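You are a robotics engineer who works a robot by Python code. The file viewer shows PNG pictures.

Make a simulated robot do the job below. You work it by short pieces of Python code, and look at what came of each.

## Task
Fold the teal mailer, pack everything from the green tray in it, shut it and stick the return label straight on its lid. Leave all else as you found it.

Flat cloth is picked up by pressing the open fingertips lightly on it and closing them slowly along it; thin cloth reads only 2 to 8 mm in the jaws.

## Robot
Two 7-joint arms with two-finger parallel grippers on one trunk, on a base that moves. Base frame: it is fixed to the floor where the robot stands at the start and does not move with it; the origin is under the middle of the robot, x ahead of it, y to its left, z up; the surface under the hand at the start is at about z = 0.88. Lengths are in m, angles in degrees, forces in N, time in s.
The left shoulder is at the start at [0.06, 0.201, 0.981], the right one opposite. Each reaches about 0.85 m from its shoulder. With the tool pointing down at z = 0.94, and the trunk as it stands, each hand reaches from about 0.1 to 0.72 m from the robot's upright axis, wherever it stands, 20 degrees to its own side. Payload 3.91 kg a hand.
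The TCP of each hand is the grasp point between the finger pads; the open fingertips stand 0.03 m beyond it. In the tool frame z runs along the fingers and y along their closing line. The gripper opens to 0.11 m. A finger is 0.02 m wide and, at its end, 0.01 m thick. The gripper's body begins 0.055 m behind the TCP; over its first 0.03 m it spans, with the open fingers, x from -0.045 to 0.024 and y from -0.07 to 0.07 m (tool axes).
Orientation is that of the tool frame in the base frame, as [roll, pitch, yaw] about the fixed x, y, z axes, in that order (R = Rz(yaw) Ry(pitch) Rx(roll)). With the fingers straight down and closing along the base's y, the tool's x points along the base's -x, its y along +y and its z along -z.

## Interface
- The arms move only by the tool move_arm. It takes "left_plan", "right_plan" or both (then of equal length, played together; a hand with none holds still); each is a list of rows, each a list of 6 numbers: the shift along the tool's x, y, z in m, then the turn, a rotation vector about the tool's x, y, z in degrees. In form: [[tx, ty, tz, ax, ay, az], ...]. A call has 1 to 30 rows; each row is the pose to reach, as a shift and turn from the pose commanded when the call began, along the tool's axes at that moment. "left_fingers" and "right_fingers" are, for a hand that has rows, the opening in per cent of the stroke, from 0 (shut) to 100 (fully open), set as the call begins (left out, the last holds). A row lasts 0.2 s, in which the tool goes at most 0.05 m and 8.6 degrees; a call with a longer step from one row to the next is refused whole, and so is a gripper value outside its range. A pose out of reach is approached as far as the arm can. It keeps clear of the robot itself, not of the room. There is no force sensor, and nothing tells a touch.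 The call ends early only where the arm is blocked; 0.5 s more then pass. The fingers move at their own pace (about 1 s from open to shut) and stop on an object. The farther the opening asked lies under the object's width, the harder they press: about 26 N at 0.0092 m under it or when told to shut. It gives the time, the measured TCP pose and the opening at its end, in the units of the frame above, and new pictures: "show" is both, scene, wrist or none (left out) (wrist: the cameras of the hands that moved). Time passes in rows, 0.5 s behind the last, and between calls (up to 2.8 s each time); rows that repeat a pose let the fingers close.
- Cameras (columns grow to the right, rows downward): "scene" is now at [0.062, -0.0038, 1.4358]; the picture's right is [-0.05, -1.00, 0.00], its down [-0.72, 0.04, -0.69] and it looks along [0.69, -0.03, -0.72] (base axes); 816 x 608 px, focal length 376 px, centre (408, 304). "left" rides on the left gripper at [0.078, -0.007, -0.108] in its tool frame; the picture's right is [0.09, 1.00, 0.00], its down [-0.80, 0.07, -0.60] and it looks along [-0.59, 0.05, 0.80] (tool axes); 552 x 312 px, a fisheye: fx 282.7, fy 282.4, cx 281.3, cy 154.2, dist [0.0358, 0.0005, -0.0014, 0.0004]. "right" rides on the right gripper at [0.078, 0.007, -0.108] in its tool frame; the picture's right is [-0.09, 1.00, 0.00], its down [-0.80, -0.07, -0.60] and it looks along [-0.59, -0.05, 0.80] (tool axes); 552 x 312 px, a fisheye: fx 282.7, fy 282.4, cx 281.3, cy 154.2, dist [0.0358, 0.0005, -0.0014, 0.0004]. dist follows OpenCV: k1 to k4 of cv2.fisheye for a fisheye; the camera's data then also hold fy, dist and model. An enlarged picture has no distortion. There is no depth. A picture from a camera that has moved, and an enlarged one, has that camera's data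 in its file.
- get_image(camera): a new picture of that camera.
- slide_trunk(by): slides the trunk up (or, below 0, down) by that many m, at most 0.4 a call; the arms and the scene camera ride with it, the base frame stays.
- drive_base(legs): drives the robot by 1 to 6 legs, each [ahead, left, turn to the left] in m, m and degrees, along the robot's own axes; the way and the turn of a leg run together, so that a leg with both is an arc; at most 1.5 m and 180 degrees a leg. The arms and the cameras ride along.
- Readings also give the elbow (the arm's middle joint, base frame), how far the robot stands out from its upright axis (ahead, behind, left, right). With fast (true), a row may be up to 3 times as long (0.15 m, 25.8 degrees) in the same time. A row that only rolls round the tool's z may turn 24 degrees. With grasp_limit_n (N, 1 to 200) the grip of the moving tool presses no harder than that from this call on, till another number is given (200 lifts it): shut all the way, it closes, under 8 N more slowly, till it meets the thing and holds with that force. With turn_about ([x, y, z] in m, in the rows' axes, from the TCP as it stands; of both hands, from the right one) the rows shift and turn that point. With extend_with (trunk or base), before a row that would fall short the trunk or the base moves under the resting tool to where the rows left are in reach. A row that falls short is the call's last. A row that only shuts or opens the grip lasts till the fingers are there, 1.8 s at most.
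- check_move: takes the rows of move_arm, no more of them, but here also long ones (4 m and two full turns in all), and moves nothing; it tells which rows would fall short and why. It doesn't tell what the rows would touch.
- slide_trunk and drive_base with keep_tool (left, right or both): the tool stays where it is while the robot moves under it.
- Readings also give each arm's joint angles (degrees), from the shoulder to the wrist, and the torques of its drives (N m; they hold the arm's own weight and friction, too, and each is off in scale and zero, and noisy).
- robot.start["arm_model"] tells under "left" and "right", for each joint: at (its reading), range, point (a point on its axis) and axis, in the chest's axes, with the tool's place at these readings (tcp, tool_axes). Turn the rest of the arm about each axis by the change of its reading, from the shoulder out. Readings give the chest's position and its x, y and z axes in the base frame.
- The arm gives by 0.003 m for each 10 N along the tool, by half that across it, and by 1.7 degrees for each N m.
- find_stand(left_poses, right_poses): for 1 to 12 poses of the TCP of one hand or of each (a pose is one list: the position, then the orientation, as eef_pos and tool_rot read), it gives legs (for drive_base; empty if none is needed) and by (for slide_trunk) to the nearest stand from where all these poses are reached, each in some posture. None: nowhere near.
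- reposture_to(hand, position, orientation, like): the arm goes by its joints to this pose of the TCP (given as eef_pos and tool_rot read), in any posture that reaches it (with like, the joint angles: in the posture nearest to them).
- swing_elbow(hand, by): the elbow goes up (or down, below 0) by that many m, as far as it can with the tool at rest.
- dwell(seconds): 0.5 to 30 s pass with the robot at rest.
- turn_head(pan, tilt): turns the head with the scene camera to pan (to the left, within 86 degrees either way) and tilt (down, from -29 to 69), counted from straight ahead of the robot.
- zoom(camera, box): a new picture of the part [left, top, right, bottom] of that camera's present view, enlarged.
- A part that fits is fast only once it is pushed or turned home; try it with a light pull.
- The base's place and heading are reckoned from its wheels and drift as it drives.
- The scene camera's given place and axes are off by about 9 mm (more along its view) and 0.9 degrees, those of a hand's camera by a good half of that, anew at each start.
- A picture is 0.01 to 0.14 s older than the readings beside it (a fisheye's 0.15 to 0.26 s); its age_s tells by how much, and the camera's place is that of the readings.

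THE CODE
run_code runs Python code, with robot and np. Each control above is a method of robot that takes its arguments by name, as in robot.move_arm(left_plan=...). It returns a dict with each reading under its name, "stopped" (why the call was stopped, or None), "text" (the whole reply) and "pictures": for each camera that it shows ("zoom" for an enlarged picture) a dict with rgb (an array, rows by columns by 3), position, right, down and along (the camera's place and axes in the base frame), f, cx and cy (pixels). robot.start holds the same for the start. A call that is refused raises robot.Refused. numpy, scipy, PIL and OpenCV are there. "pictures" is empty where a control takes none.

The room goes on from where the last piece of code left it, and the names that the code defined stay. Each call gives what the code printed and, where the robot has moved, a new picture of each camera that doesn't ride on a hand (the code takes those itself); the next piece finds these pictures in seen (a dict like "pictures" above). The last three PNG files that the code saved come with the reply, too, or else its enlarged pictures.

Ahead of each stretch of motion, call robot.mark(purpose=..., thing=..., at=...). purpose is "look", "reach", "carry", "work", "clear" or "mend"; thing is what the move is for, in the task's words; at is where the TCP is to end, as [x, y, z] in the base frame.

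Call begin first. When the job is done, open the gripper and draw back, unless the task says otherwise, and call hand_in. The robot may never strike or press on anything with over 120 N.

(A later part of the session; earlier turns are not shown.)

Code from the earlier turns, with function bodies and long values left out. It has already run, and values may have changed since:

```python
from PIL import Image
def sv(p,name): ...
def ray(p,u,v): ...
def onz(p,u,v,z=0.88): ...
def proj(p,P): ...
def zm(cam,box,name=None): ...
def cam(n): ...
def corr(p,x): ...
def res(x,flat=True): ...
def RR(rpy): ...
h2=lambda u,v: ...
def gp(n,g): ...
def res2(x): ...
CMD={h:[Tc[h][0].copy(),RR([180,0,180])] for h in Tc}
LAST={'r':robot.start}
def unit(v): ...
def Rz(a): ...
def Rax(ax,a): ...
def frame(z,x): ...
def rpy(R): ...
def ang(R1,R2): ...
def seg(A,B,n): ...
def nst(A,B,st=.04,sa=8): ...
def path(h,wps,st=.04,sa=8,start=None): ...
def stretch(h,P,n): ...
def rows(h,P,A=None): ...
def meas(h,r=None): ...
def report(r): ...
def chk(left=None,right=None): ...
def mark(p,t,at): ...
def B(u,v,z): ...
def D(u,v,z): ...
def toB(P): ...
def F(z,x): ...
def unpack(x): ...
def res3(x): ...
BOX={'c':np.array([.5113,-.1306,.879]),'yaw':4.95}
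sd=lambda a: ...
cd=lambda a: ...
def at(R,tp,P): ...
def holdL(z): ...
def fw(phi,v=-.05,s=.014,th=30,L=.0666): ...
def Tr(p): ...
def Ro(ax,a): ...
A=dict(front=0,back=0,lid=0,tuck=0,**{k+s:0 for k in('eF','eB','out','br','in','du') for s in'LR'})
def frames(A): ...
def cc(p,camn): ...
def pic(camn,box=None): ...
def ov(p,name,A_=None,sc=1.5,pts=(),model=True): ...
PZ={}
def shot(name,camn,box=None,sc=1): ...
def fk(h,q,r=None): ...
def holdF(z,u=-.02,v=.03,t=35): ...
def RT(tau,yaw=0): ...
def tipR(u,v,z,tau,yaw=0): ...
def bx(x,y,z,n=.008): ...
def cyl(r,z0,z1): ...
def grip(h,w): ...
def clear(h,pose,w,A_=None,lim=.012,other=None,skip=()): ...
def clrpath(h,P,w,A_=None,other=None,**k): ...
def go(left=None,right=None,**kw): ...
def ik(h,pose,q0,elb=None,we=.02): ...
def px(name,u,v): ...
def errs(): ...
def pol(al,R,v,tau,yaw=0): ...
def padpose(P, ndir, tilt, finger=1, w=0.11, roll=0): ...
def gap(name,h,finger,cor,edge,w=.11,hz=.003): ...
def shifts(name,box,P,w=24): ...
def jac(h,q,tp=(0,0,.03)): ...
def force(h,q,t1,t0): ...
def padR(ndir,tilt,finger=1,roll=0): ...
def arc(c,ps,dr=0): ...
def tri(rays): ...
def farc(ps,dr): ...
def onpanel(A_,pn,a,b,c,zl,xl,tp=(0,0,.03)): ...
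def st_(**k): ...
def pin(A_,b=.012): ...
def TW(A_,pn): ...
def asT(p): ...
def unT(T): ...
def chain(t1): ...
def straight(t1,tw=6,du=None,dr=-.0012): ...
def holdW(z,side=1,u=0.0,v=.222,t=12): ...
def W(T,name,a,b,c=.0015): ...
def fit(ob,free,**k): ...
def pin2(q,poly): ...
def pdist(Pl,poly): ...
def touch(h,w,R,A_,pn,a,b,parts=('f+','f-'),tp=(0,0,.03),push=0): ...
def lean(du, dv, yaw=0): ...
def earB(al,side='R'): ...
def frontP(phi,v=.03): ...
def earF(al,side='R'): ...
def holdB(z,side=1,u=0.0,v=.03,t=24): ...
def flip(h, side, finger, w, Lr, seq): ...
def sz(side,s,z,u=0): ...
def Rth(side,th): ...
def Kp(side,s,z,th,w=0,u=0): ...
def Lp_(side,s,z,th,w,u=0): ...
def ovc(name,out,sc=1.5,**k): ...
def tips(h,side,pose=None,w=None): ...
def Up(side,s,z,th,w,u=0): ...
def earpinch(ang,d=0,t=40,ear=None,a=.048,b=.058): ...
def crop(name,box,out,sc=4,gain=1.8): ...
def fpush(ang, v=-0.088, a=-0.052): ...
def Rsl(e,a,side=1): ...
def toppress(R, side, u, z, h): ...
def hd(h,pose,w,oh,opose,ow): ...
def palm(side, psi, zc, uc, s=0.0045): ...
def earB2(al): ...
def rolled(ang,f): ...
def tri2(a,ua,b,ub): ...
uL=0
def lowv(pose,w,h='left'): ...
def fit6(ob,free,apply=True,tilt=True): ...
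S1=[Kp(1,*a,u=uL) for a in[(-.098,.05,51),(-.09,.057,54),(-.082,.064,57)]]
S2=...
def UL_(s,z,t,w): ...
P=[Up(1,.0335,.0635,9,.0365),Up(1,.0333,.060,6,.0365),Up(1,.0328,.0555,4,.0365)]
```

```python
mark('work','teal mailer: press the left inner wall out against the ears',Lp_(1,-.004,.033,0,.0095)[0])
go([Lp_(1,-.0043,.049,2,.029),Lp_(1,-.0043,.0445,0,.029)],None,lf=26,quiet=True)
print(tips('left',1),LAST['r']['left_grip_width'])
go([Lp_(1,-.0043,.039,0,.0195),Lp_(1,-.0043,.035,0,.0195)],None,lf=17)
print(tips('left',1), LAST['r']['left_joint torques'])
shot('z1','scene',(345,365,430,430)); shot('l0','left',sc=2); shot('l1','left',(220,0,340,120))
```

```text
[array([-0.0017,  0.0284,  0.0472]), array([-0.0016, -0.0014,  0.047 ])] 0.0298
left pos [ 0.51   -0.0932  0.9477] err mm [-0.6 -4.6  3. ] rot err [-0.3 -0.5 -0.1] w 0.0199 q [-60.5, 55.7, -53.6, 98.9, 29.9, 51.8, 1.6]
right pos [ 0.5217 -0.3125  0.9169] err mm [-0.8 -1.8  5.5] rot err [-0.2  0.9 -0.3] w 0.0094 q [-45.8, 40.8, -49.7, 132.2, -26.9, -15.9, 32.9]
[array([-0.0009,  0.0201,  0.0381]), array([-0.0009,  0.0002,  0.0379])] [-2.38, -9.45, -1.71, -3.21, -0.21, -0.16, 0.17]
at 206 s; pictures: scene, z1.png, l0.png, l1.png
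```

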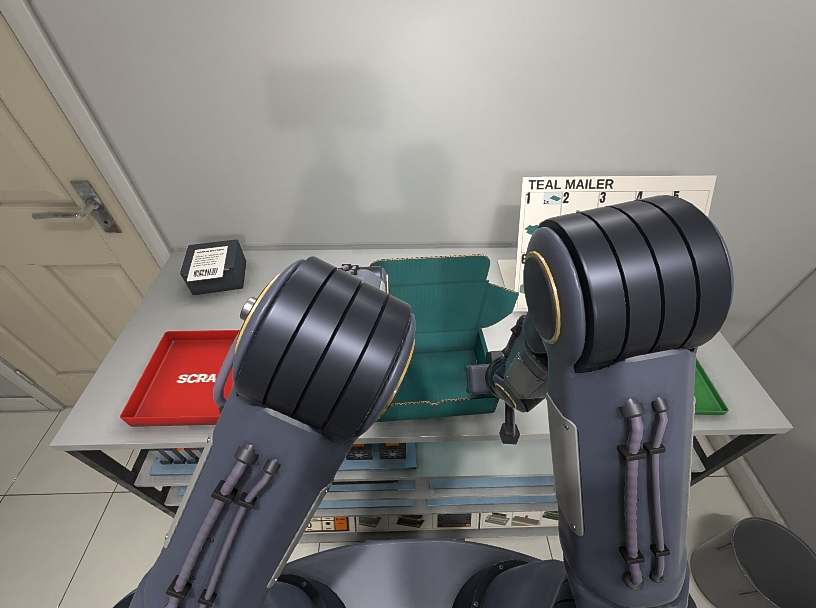

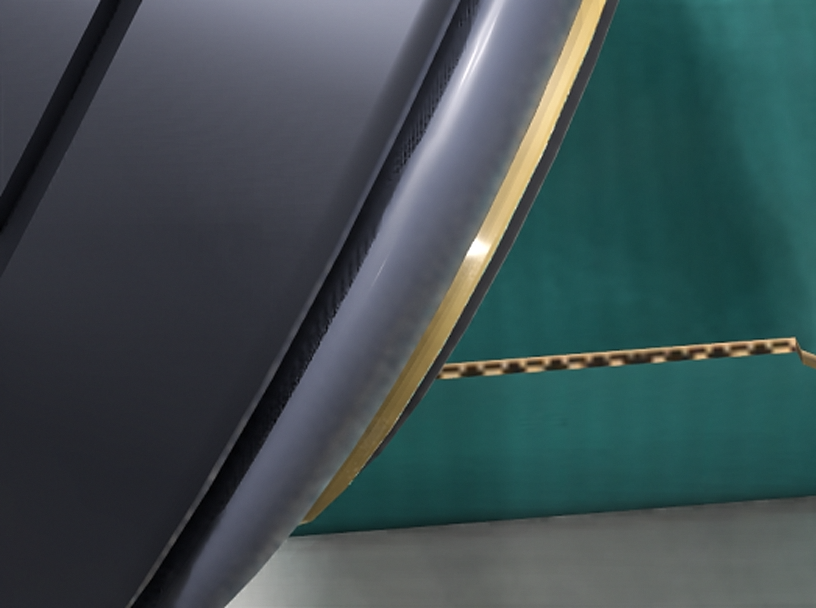

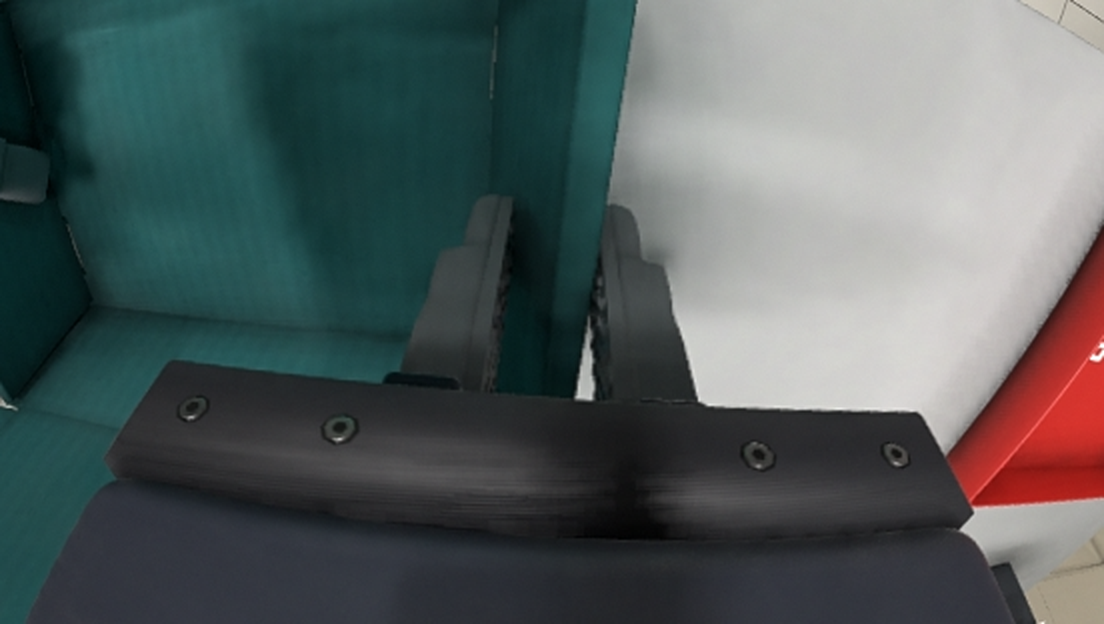

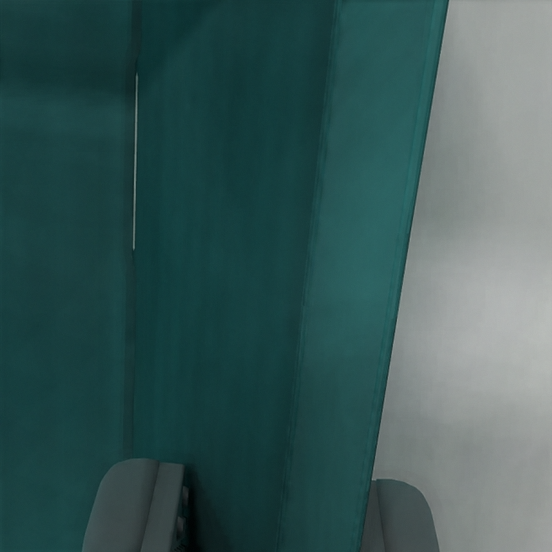

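```python
go([Lp_(1,-.0048,.034,0,.013),Lp_(1,-.0048,.033,0,.0097),Lp_(1,-.0048,.033,0,.0097)],None,lf=0,grasp_limit_n=22)
print(tips('left',1), LAST['r']['left_joint torques'])
shot('l0','left',sc=2); shot('l1','left',(240,0,340,100)); crop('l1',(0,0,552,552),'c1',2,2.2); shot('r1','right',(470,150,552,230))
```

```text
left pos [ 0.5102 -0.0931  0.9483] err mm [ 0.4 -9.9  5.6] rot err [-1.  -0.3 -0.4] w 0.0187 q [-59.7, 55.2, -53.2, 99.1, 30.1, 51.7, 0.7]
right pos [ 0.5217 -0.3126  0.9169] err mm [-0.8 -1.9  5.5] rot err [-0.2  1.  -0.4] w 0.0094 q [-45.7, 40.8, -49.6, 132.1, -26.9, -15.9, 32.9]
[array([-0.0009,  0.0197,  0.0388]), array([-0.0008,  0.001 ,  0.0384])] [1.88, -8.05, -4.53, -0.15, -1.96, -0.35, 0.15]
at 207 s; pictures: scene, l1.png, c1.png, r1.png
```

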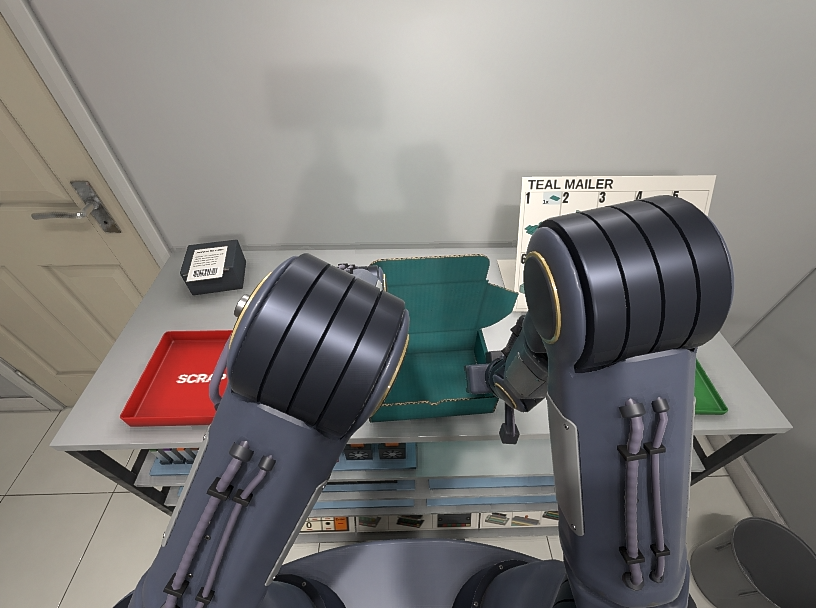

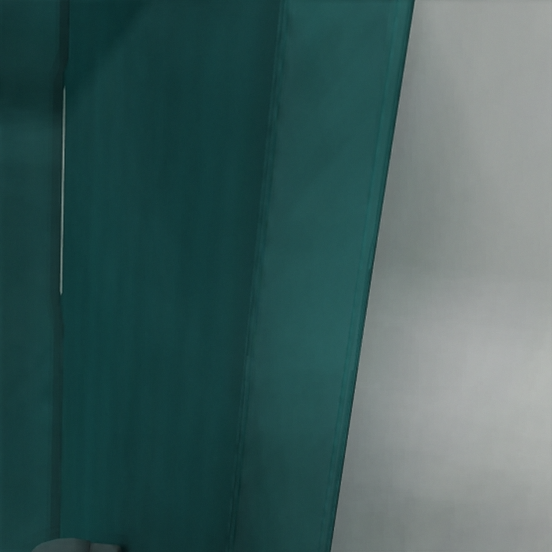

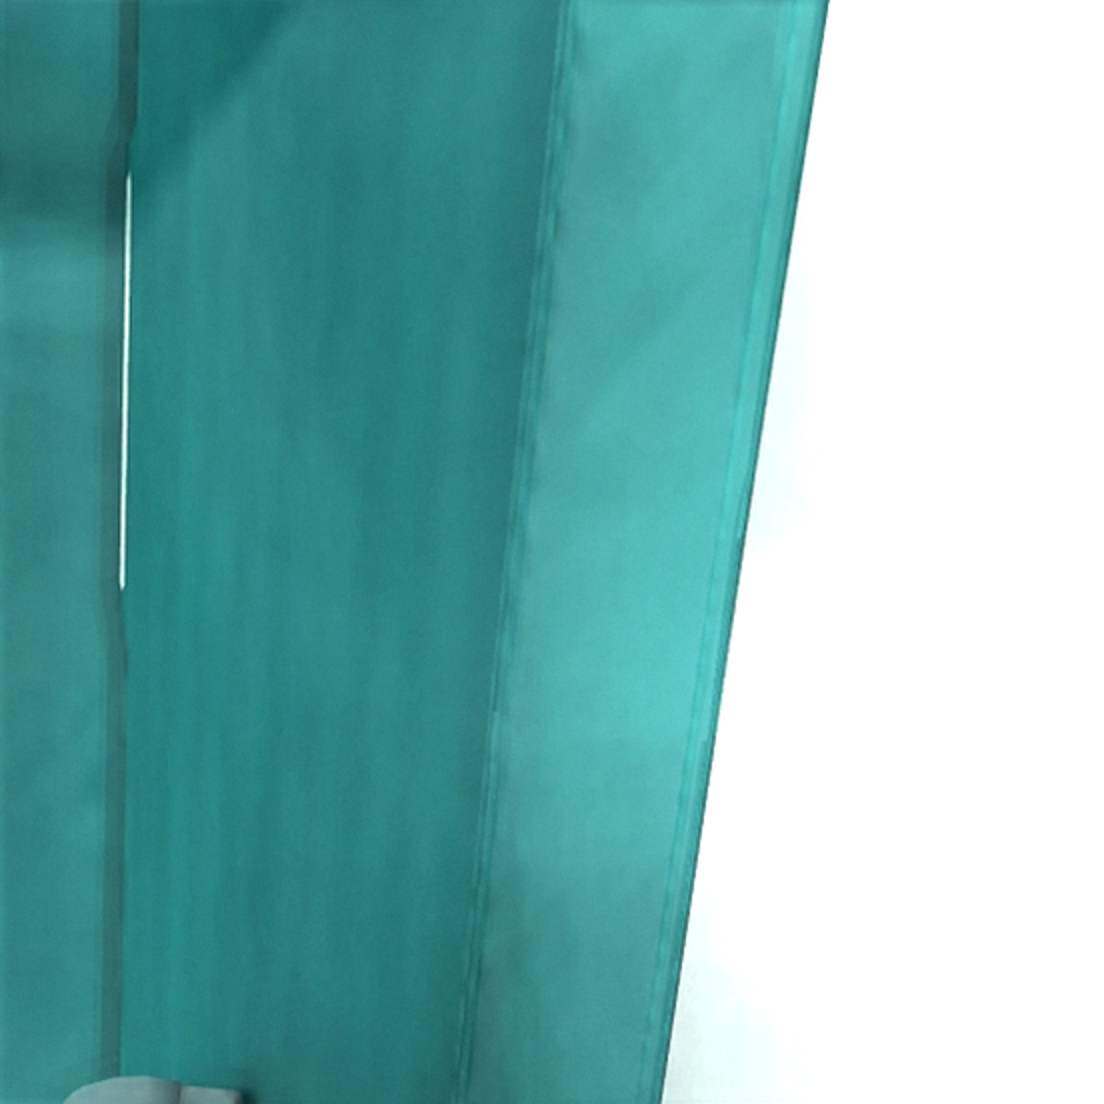

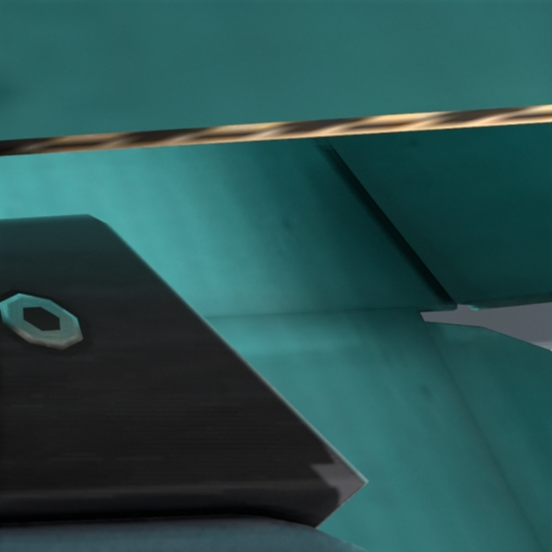

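```python
go([Lp_(1,-.0044,.0375,0,.0097),Lp_(1,-.0044,.0405,0,.0097),Lp_(1,-.0044,.041,0,.0097)],None)
print(tips('left',1), LAST['r']['left_joint torques'])
shot('l0','left',sc=2); shot('l1','left',(240,0,340,100)); crop('l1',(0,0,552,552),'c1',2,2.2)
```

```text
left pos [ 0.5094 -0.0908  0.9501] err mm [-0.5 -7.2 -0.6] rot err [-0.9 -0.3 -0.4] w 0.0181 q [-60.1, 54.8, -53.5, 99.2, 29.6, 52.1, 1.0]
right pos [ 0.5204 -0.3126  0.9181] err mm [-2.1 -1.9  6.7] rot err [ 0.1  1.  -0.1] w 0.0094 q [-45.6, 40.6, -49.4, 132.2, -27.1, -16.0, 33.0]
[array([-0.0014,  0.017 ,  0.0405]), array([-0.0013, -0.0011,  0.0403])] [-0.79, -12.08, -6.06, -3.56, -1.82, -0.25, 0.09]
at 208 s; pictures: scene, l0.png, l1.png, c1.png
```

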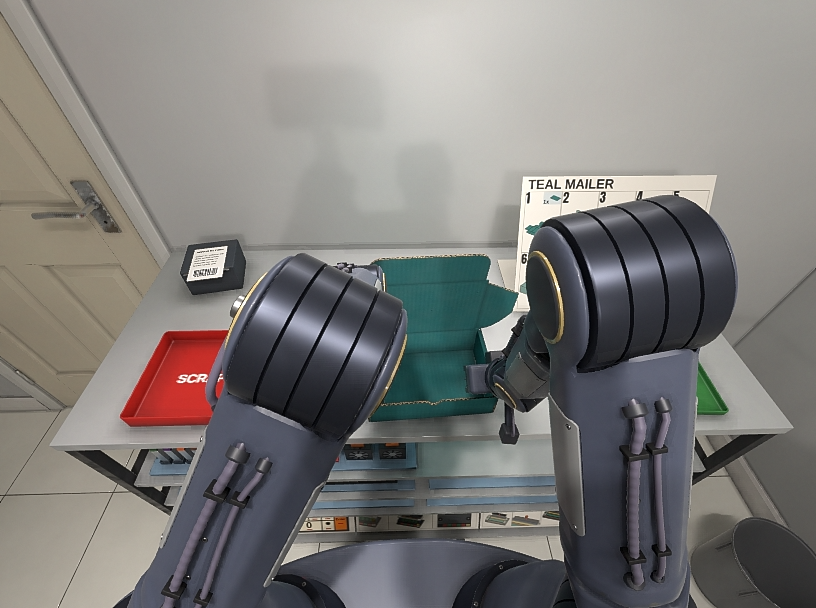

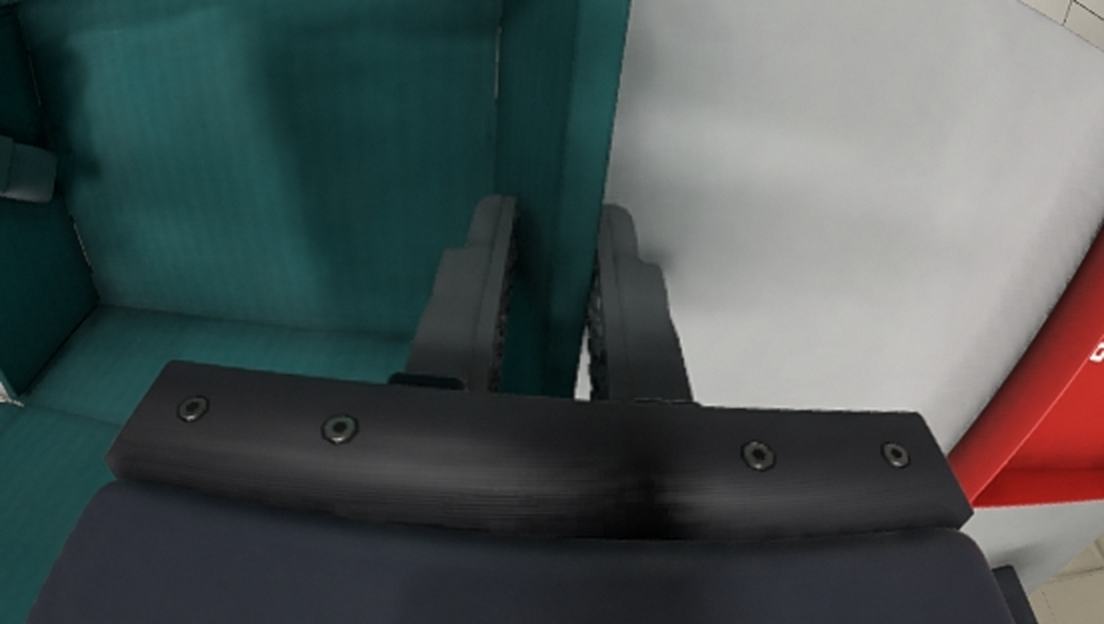

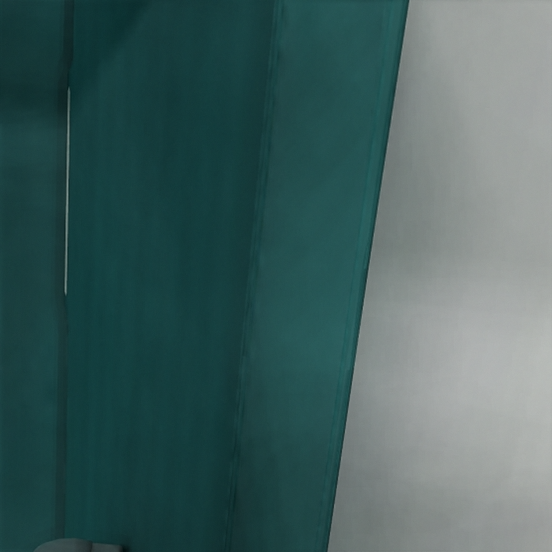

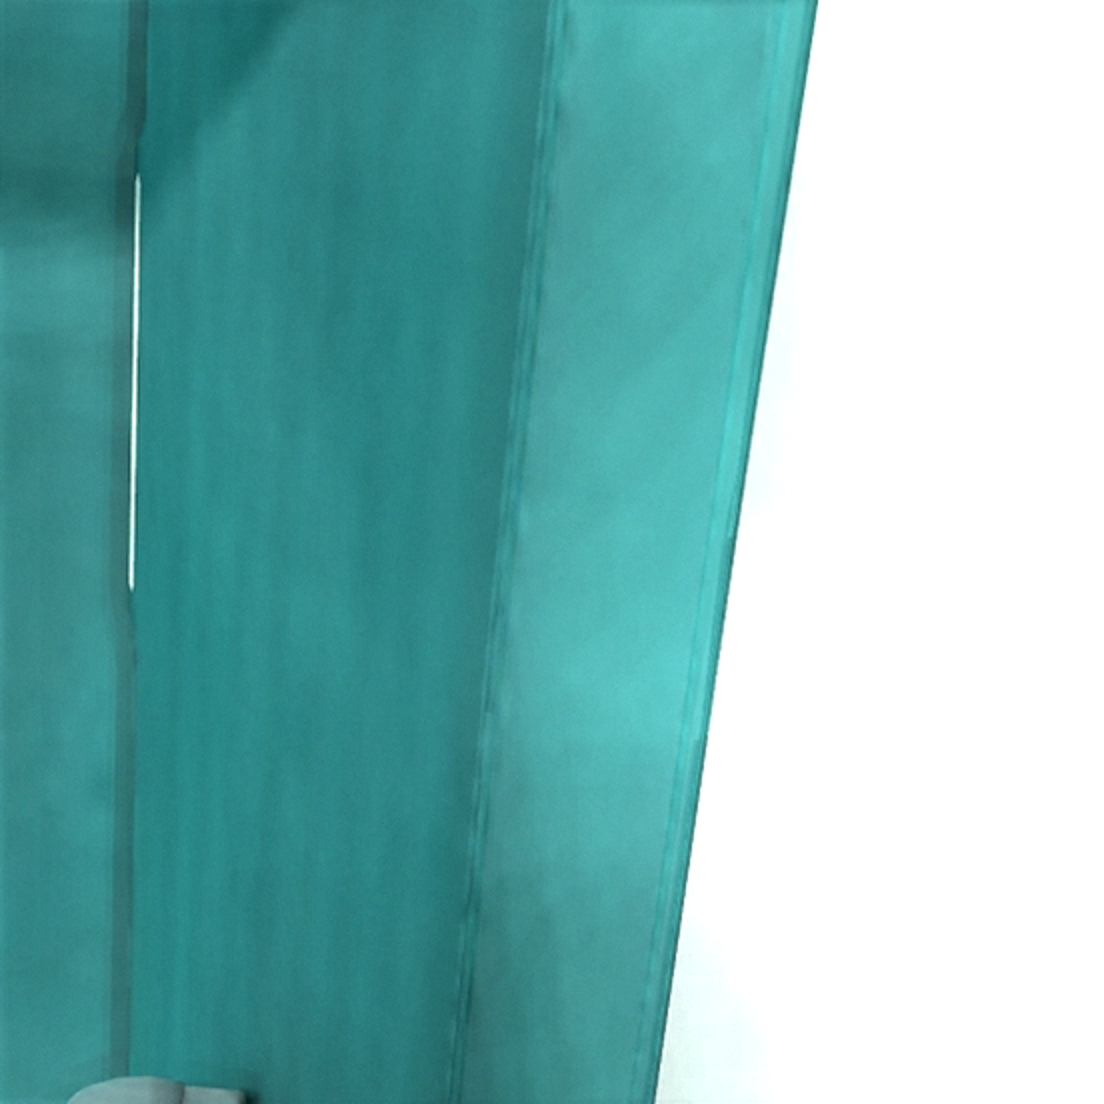

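```python
P=[Lp_(1,-.0045,z,0,.031) for z in(.036,.028,.020,.0145)]
mark('work','teal mailer: press the foot of the left inner wall out',P[-1][0])
go(P,None,lf=28.2,grasp_limit_n=200,quiet=True)
print(tips('left',1),LAST['r']['left_grip_width'])
shot('l1','left',(200,0,340,140))
go([Lp_(1,-.0045,.0155,0,.02),Lp_(1,-.0045,.016,0,.0097),Lp_(1,-.0045,.016,0,.0097),Lp_(1,-.0045,.016,0,.0097)],None,lf=0)
print(tips('left',1), LAST['r']['left_joint torques'])
shot('l0','left',sc=2); shot('l2','left',(240,0,340,100))
```

```text
[array([-0.001 ,  0.0308,  0.0163]), array([-0.0007, -0.0011,  0.0161])] 0.0319
left pos [ 0.5097 -0.0849  0.9275] err mm [-0.2 -1.4  1.8] rot err [ 0.  -0.1 -0.2] w 0.0092 q [-58.4, 57.4, -52.3, 99.9, 31.1, 49.2, -0.3]
right pos [ 0.5209 -0.3115  0.9179] err mm [-1.6 -0.8  6.5] rot err [-0.   1.  -0.2] w 0.0094 q [-45.7, 40.7, -49.5, 132.2, -27.0, -15.9, 33.0]
[array([-0.0003,  0.0063,  0.0178]), array([-0.0003, -0.0029,  0.0178])] [-4.15, -10.86, -1.6, -4.03, 0.12, 0.1, 0.23]
at 210 s; pictures: scene, l1.png, l0.png, l2.png
```

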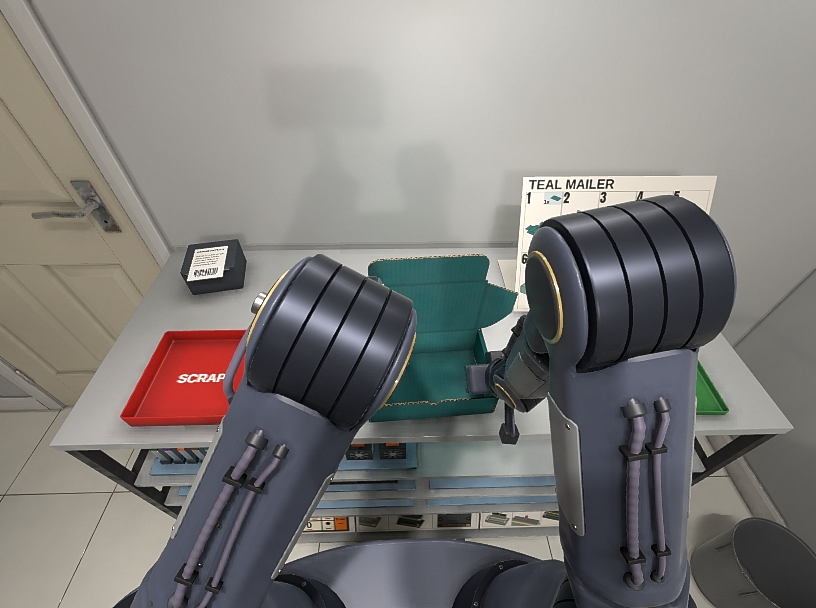

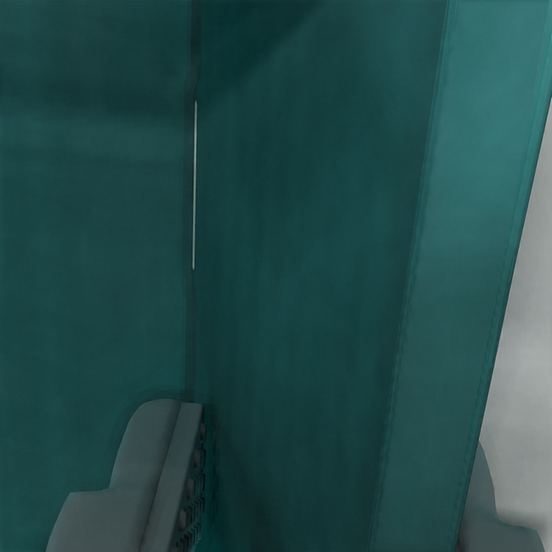

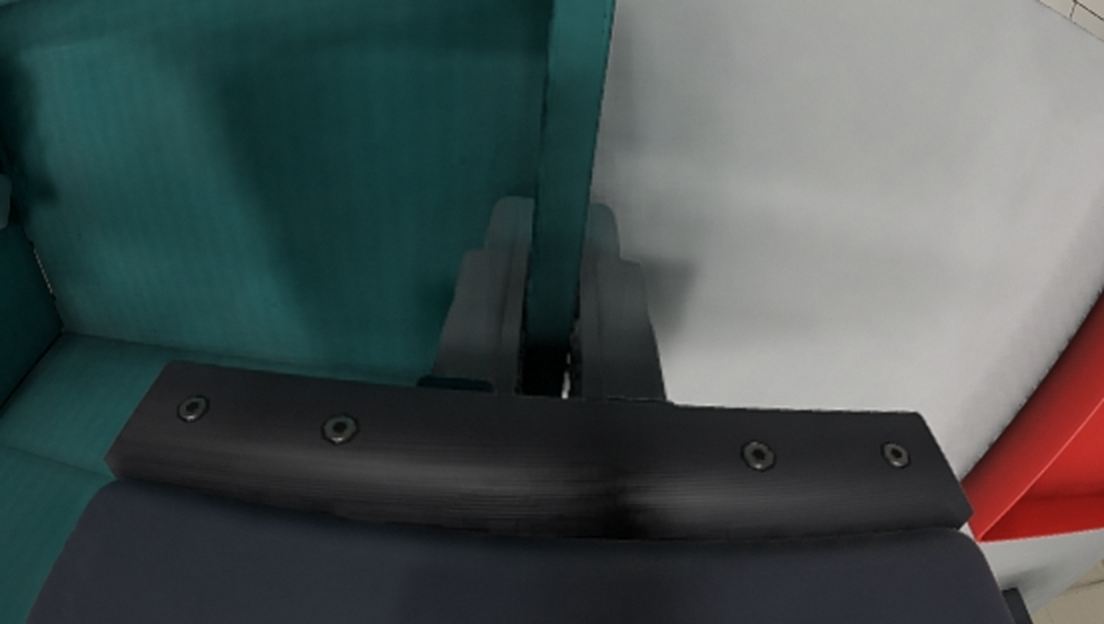

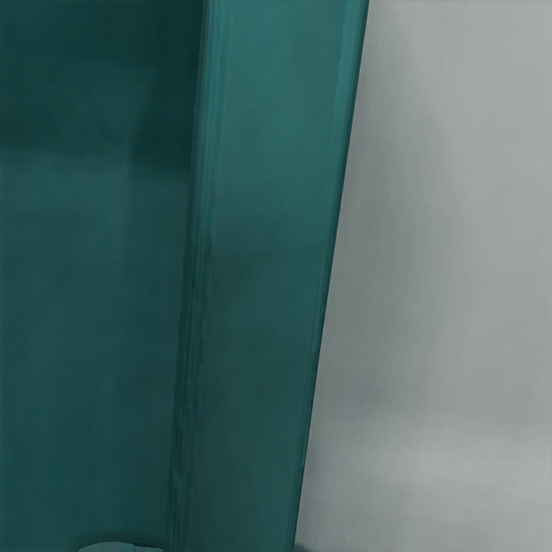

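```python
p0,R0=CMD['left']; c0=p0+R0@np.array([0,0,.003]); print(np.round(toB(c0),4))
def tipped(ps,dz,du=0): return at(Rax(D(0,1,0),-ps)@R0,(0,0,.003),c0+D(du,0,dz))
P=[tipped(ps,-.006*ps/35,.004*ps/35) for ps in(7,14,21,28,35)]+[tipped(35,-.011,.004),tipped(35,-.015,.004)]
for p_ in P: print(np.round(toB(p_[0]+p_[1]@np.array([.024,0,-.055])),4),np.round(toB(p_[0]+p_[1]@np.array([.01,0,.03])),4))
chk(P,None)
```

```text
[0.     0.1162 0.043 ]
[-0.0301  0.1162  0.0964] [-0.0058  0.1162  0.0138]
[-0.0357  0.1162  0.0911] [-0.0016  0.1162  0.012 ]
[-0.0408  0.1162  0.0849] [0.0027 0.1162 0.0106]
[-0.0452  0.1162  0.0781] [0.007  0.1162 0.0097]
[-0.0489  0.1162  0.0707] [0.0113 0.1162 0.0091]
[-0.0489  0.1162  0.0657] [0.0113 0.1162 0.0041]
[-0.0489  0.1162  0.0617] [0.0113 0.1162 0.0001]
every row is in reach
at 210 s; pictures: scene
```

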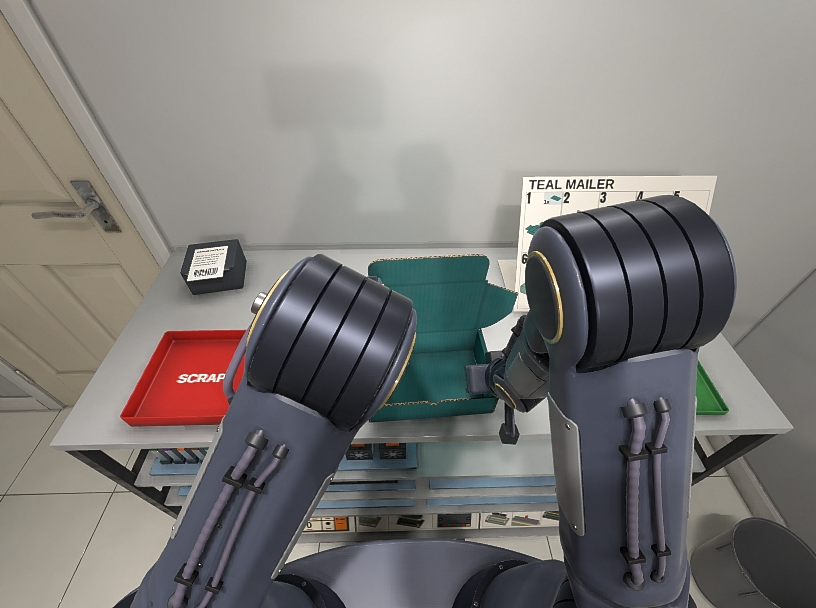

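```python
P=[tipped(ps,-.005*ps/37,.003*ps/37) for ps in(7.4,14.8,22.2,29.6,37)]
mark('work','teal mailer: press the top of the left side down',P[-1][0])
r=go(P,None,grasp_limit_n=13)
p,R=meas('left'); print('palm',np.round(toB(p+R@np.array([.024,0,-.055])),4),tips('left',1))
shot('l0','left',sc=2); shot('l1','left',(235,125,325,215)); crop('l1',(0,0,552,552),'c1',1,2.2)
```

```text
left pos [ 0.5126 -0.0859  0.9243] err mm [ 1.5 -2.5  4.2] rot err [ 0.1 -0.1 -0.2] w 0.0094 q [-66.6, 53.5, -44.8, 123.0, 38.9, -6.5, -2.1]
right pos [ 0.5208 -0.3114  0.9179] err mm [-1.7 -0.7  6.5] rot err [-0.   0.9  0.2] w 0.0094 q [-45.5, 40.6, -49.4, 132.2, -27.3, -16.1, 32.8]
palm [-0.0499  0.1136  0.074 ] [array([0.0205, 0.0078, 0.0207]), array([ 0.0205, -0.0016,  0.0207])]
at 212 s; pictures: scene, l0.png, l1.png, c1.png
```

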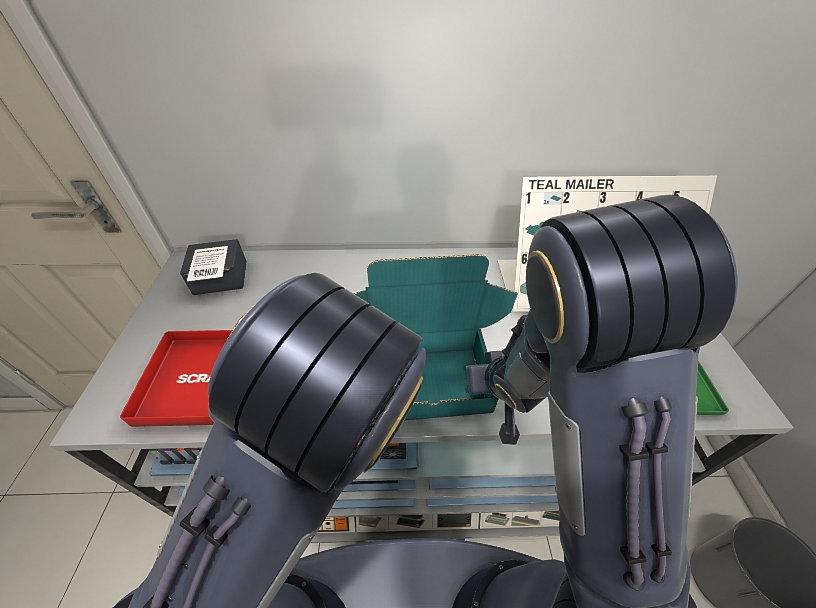

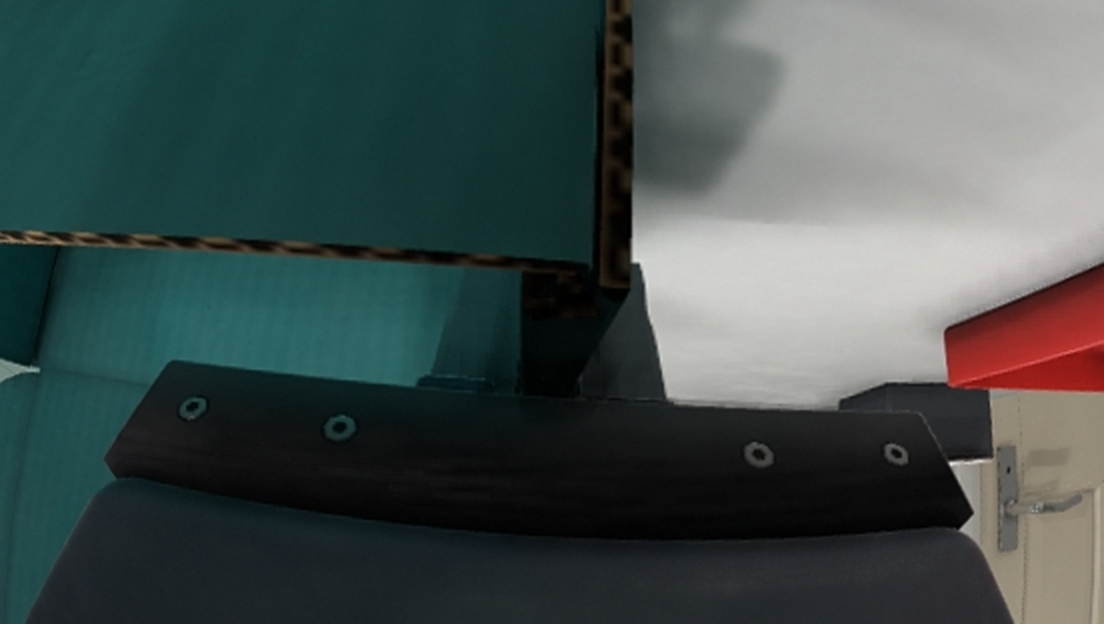

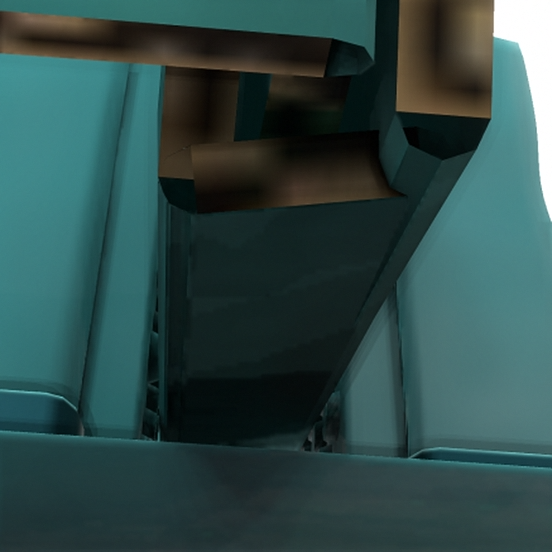

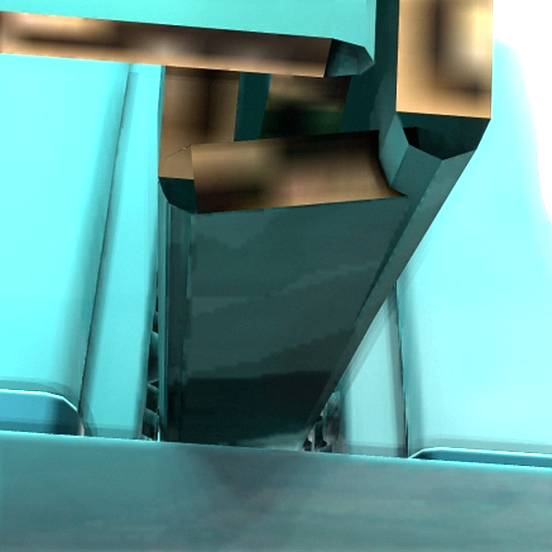

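```python
P=[tipped(37,-.011,.003),tipped(37,-.017,.003)]
r=go(P,None)
p,R=meas('left'); print('palm',np.round(toB(p+R@np.array([.024,0,-.055])),4),tips('left',1),r['left_joint torques'])
shot('l1','left',(235,125,325,215)); crop('l1',(0,0,552,552),'c1',1,2.2)
shot('zg','scene',(540,290,760,440))
```

```text
left pos [ 0.513  -0.0853  0.9187] err mm [ 1.9 -1.9 10.6] rot err [-0.3  0.8 -0.1] w 0.0094 q [-65.4, 53.8, -43.8, 122.6, 38.8, -6.1, -2.1]
right pos [ 0.5208 -0.3114  0.9179] err mm [-1.7 -0.7  6.5] rot err [-0.   0.9  0.2] w 0.0094 q [-45.3, 40.7, -49.2, 132.0, -27.3, -16.0, 32.9]
palm [-0.049   0.1142  0.0692] [array([0.0206, 0.0073, 0.0148]), array([ 0.0206, -0.0021,  0.0148])] [0.25, -2.14, 3.94, 3.53, -0.15, 2.35, 0.12]
at 213 s; pictures: scene, l1.png, c1.png, zg.png
```

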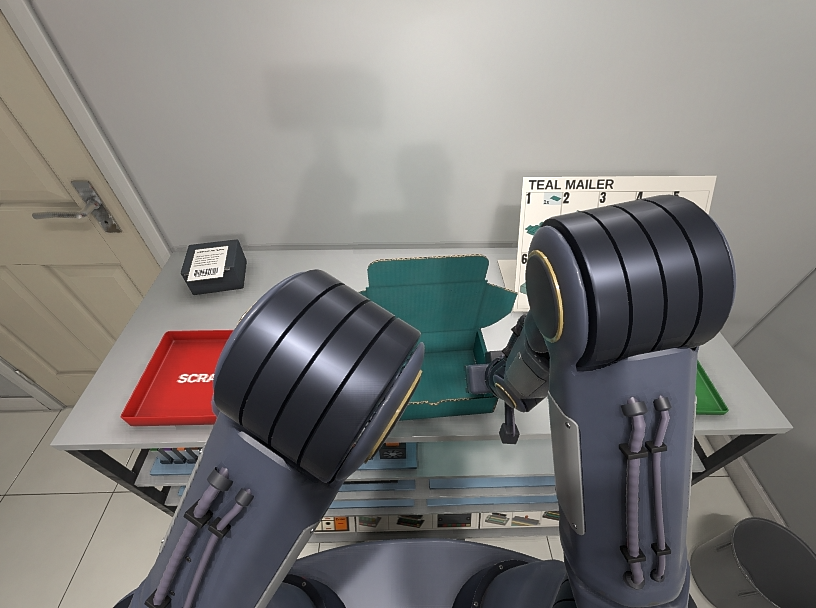

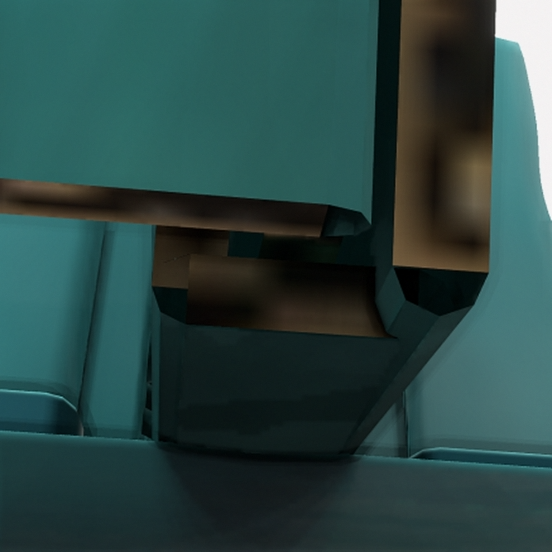

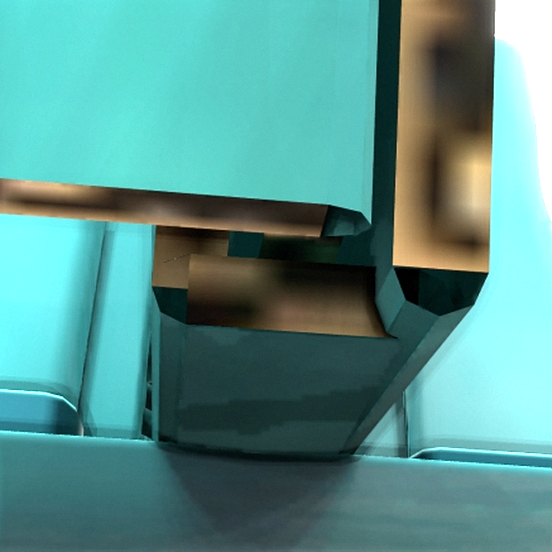

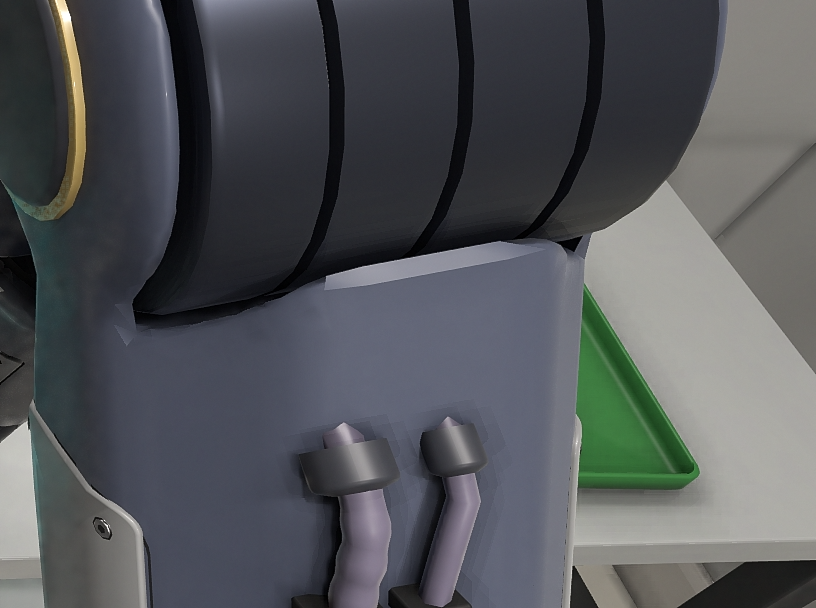

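```python
shot('r1','right',(222,135,312,225)); crop('r1',(0,0,552,552),'c1',1,2.2); shot('z1','scene',(440,325,520,400))
```

```text
at 213 s; pictures: r1.png, c1.png, z1.png
```

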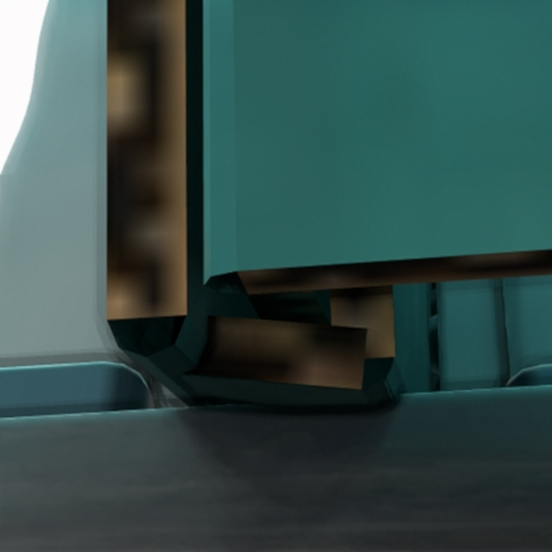

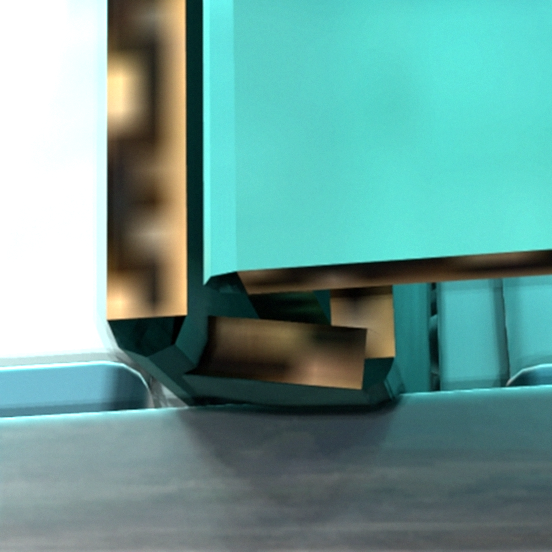

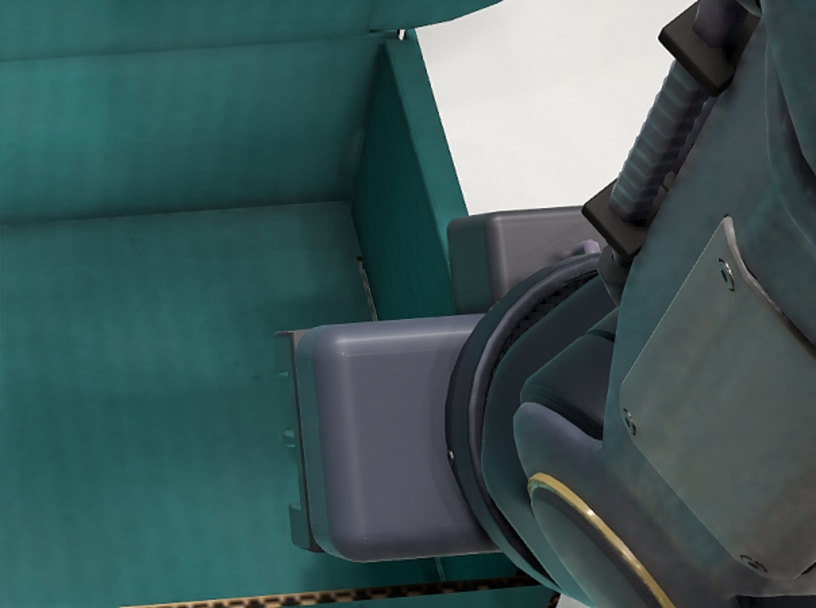

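```python
p0,R0=CMD['right']
P=[(p0+np.array([0,0,-d]),R0) for d in(.005,.0105)]
mark('work','teal mailer: press the top of the right side home',P[-1][0])
r=go(None,P,grasp_limit_n=10)
p,R=meas('right'); print('palm',np.round(toB(p+R@np.array([.024,0,-.055])),4),tips('right',-1),r['right_joint torques'])
shot('r1','right',(222,135,312,225)); crop('r1',(0,0,552,552),'c1',1,2.2); shot('z1','scene',(440,325,520,400))
```

```text
left pos [ 0.5129 -0.0852  0.9186] err mm [ 1.8 -1.8 10.5] rot err [-0.4  0.9 -0. ] w 0.0093 q [-65.2, 53.8, -43.7, 122.5, 38.7, -6.1, -2.1]
right pos [ 0.522  -0.3109  0.9167] err mm [-0.5 -0.2 15.8] rot err [-0.3  2.2  0.1] w 0.0098 q [-44.3, 40.5, -48.0, 131.3, -28.2, -14.2, 33.3]
palm [-0.0679 -0.1107  0.0702] [array([-0.0017,  0.0105,  0.0118]), array([-0.0017,  0.0007,  0.0118])] [3.79, 2.5, 0.99, 6.28, -0.59, 3.04, -0.24]
at 214 s; pictures: scene, r1.png, c1.png, z1.png
```

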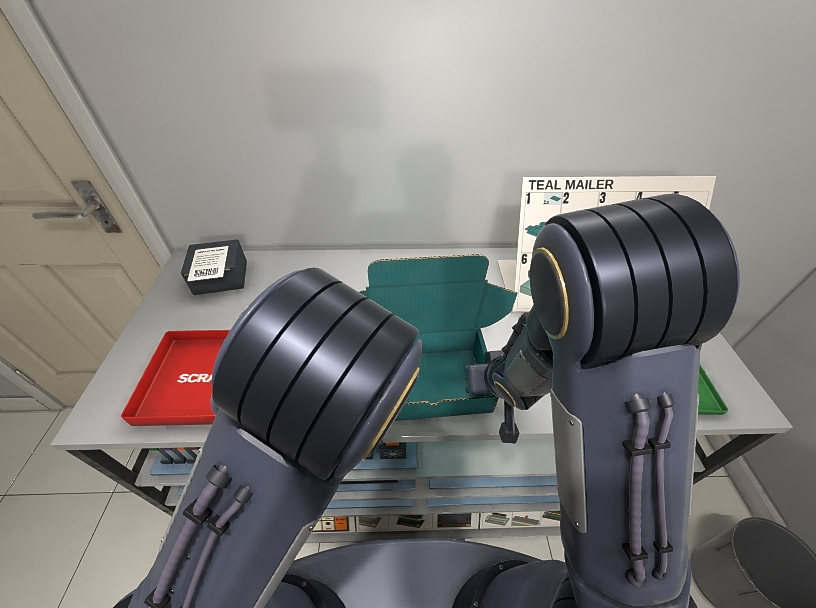

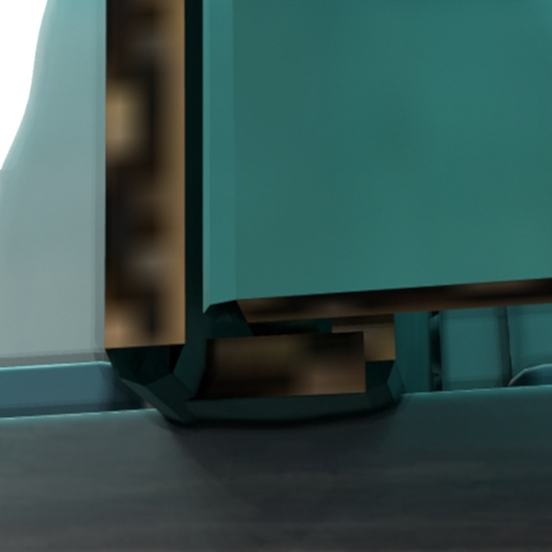

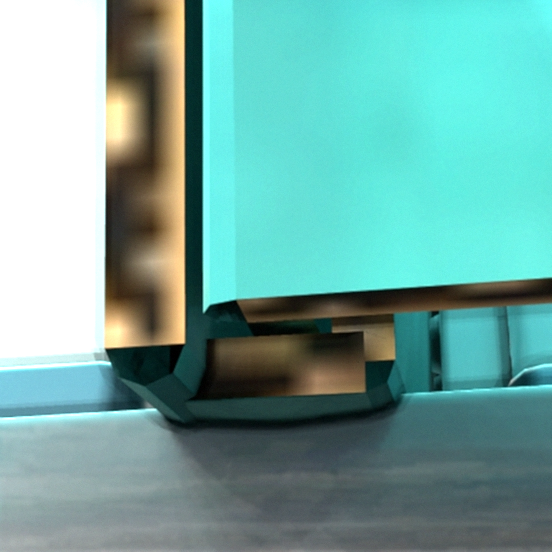

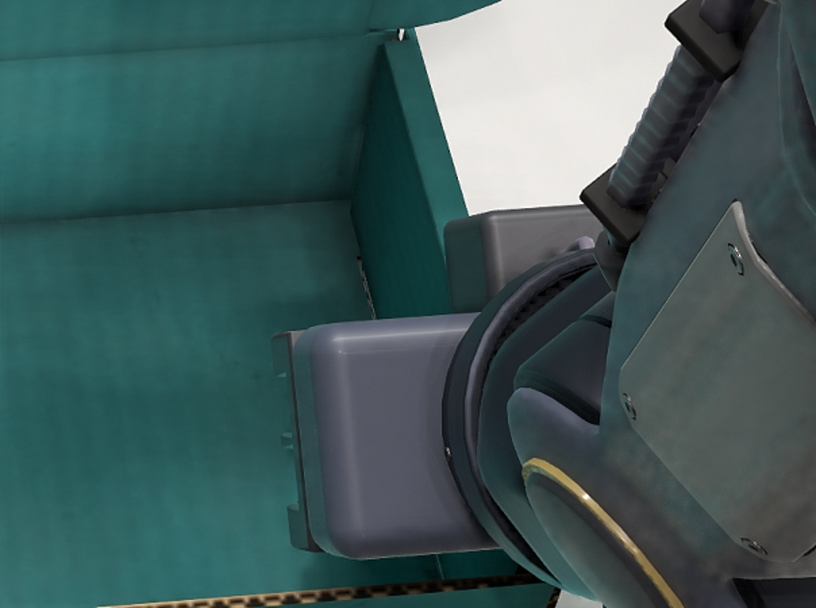

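```python
A.update(outL=90,brL=89,inL=91,outR=90,brR=89,inR=91,eFL=90,eBL=90,eFR=90,eBR=90)
for k,p in PZ.items():
    try:
        uv=proj(p,np.array([.58,-.6,.89]))[0]; h,w=p['rgb'].shape[:2]
        if 0<uv[0]<w and 0<uv[1]<h and (np.array([.58,-.6,.89])-p['position'])@p['along']>0: print(k,p['cam'],np.round(p['position'],2),round(p['f']),np.round(uv))
    except Exception as e: pass
Image.fromarray(PZ['s0']['rgb'][300:430,550:740]).resize((1140,780),Image.BICUBIC).save('c1.png')
print([k for k in robot.start['pictures']])
```

```text
s0 scene [ 0.13 -0.17  1.54] 376 [627. 371.]
zg scene [ 0.13 -0.17  1.54] 1394 [322. 329.]
['scene', 'right', 'left']
at 214 s; pictures: c1.png
```

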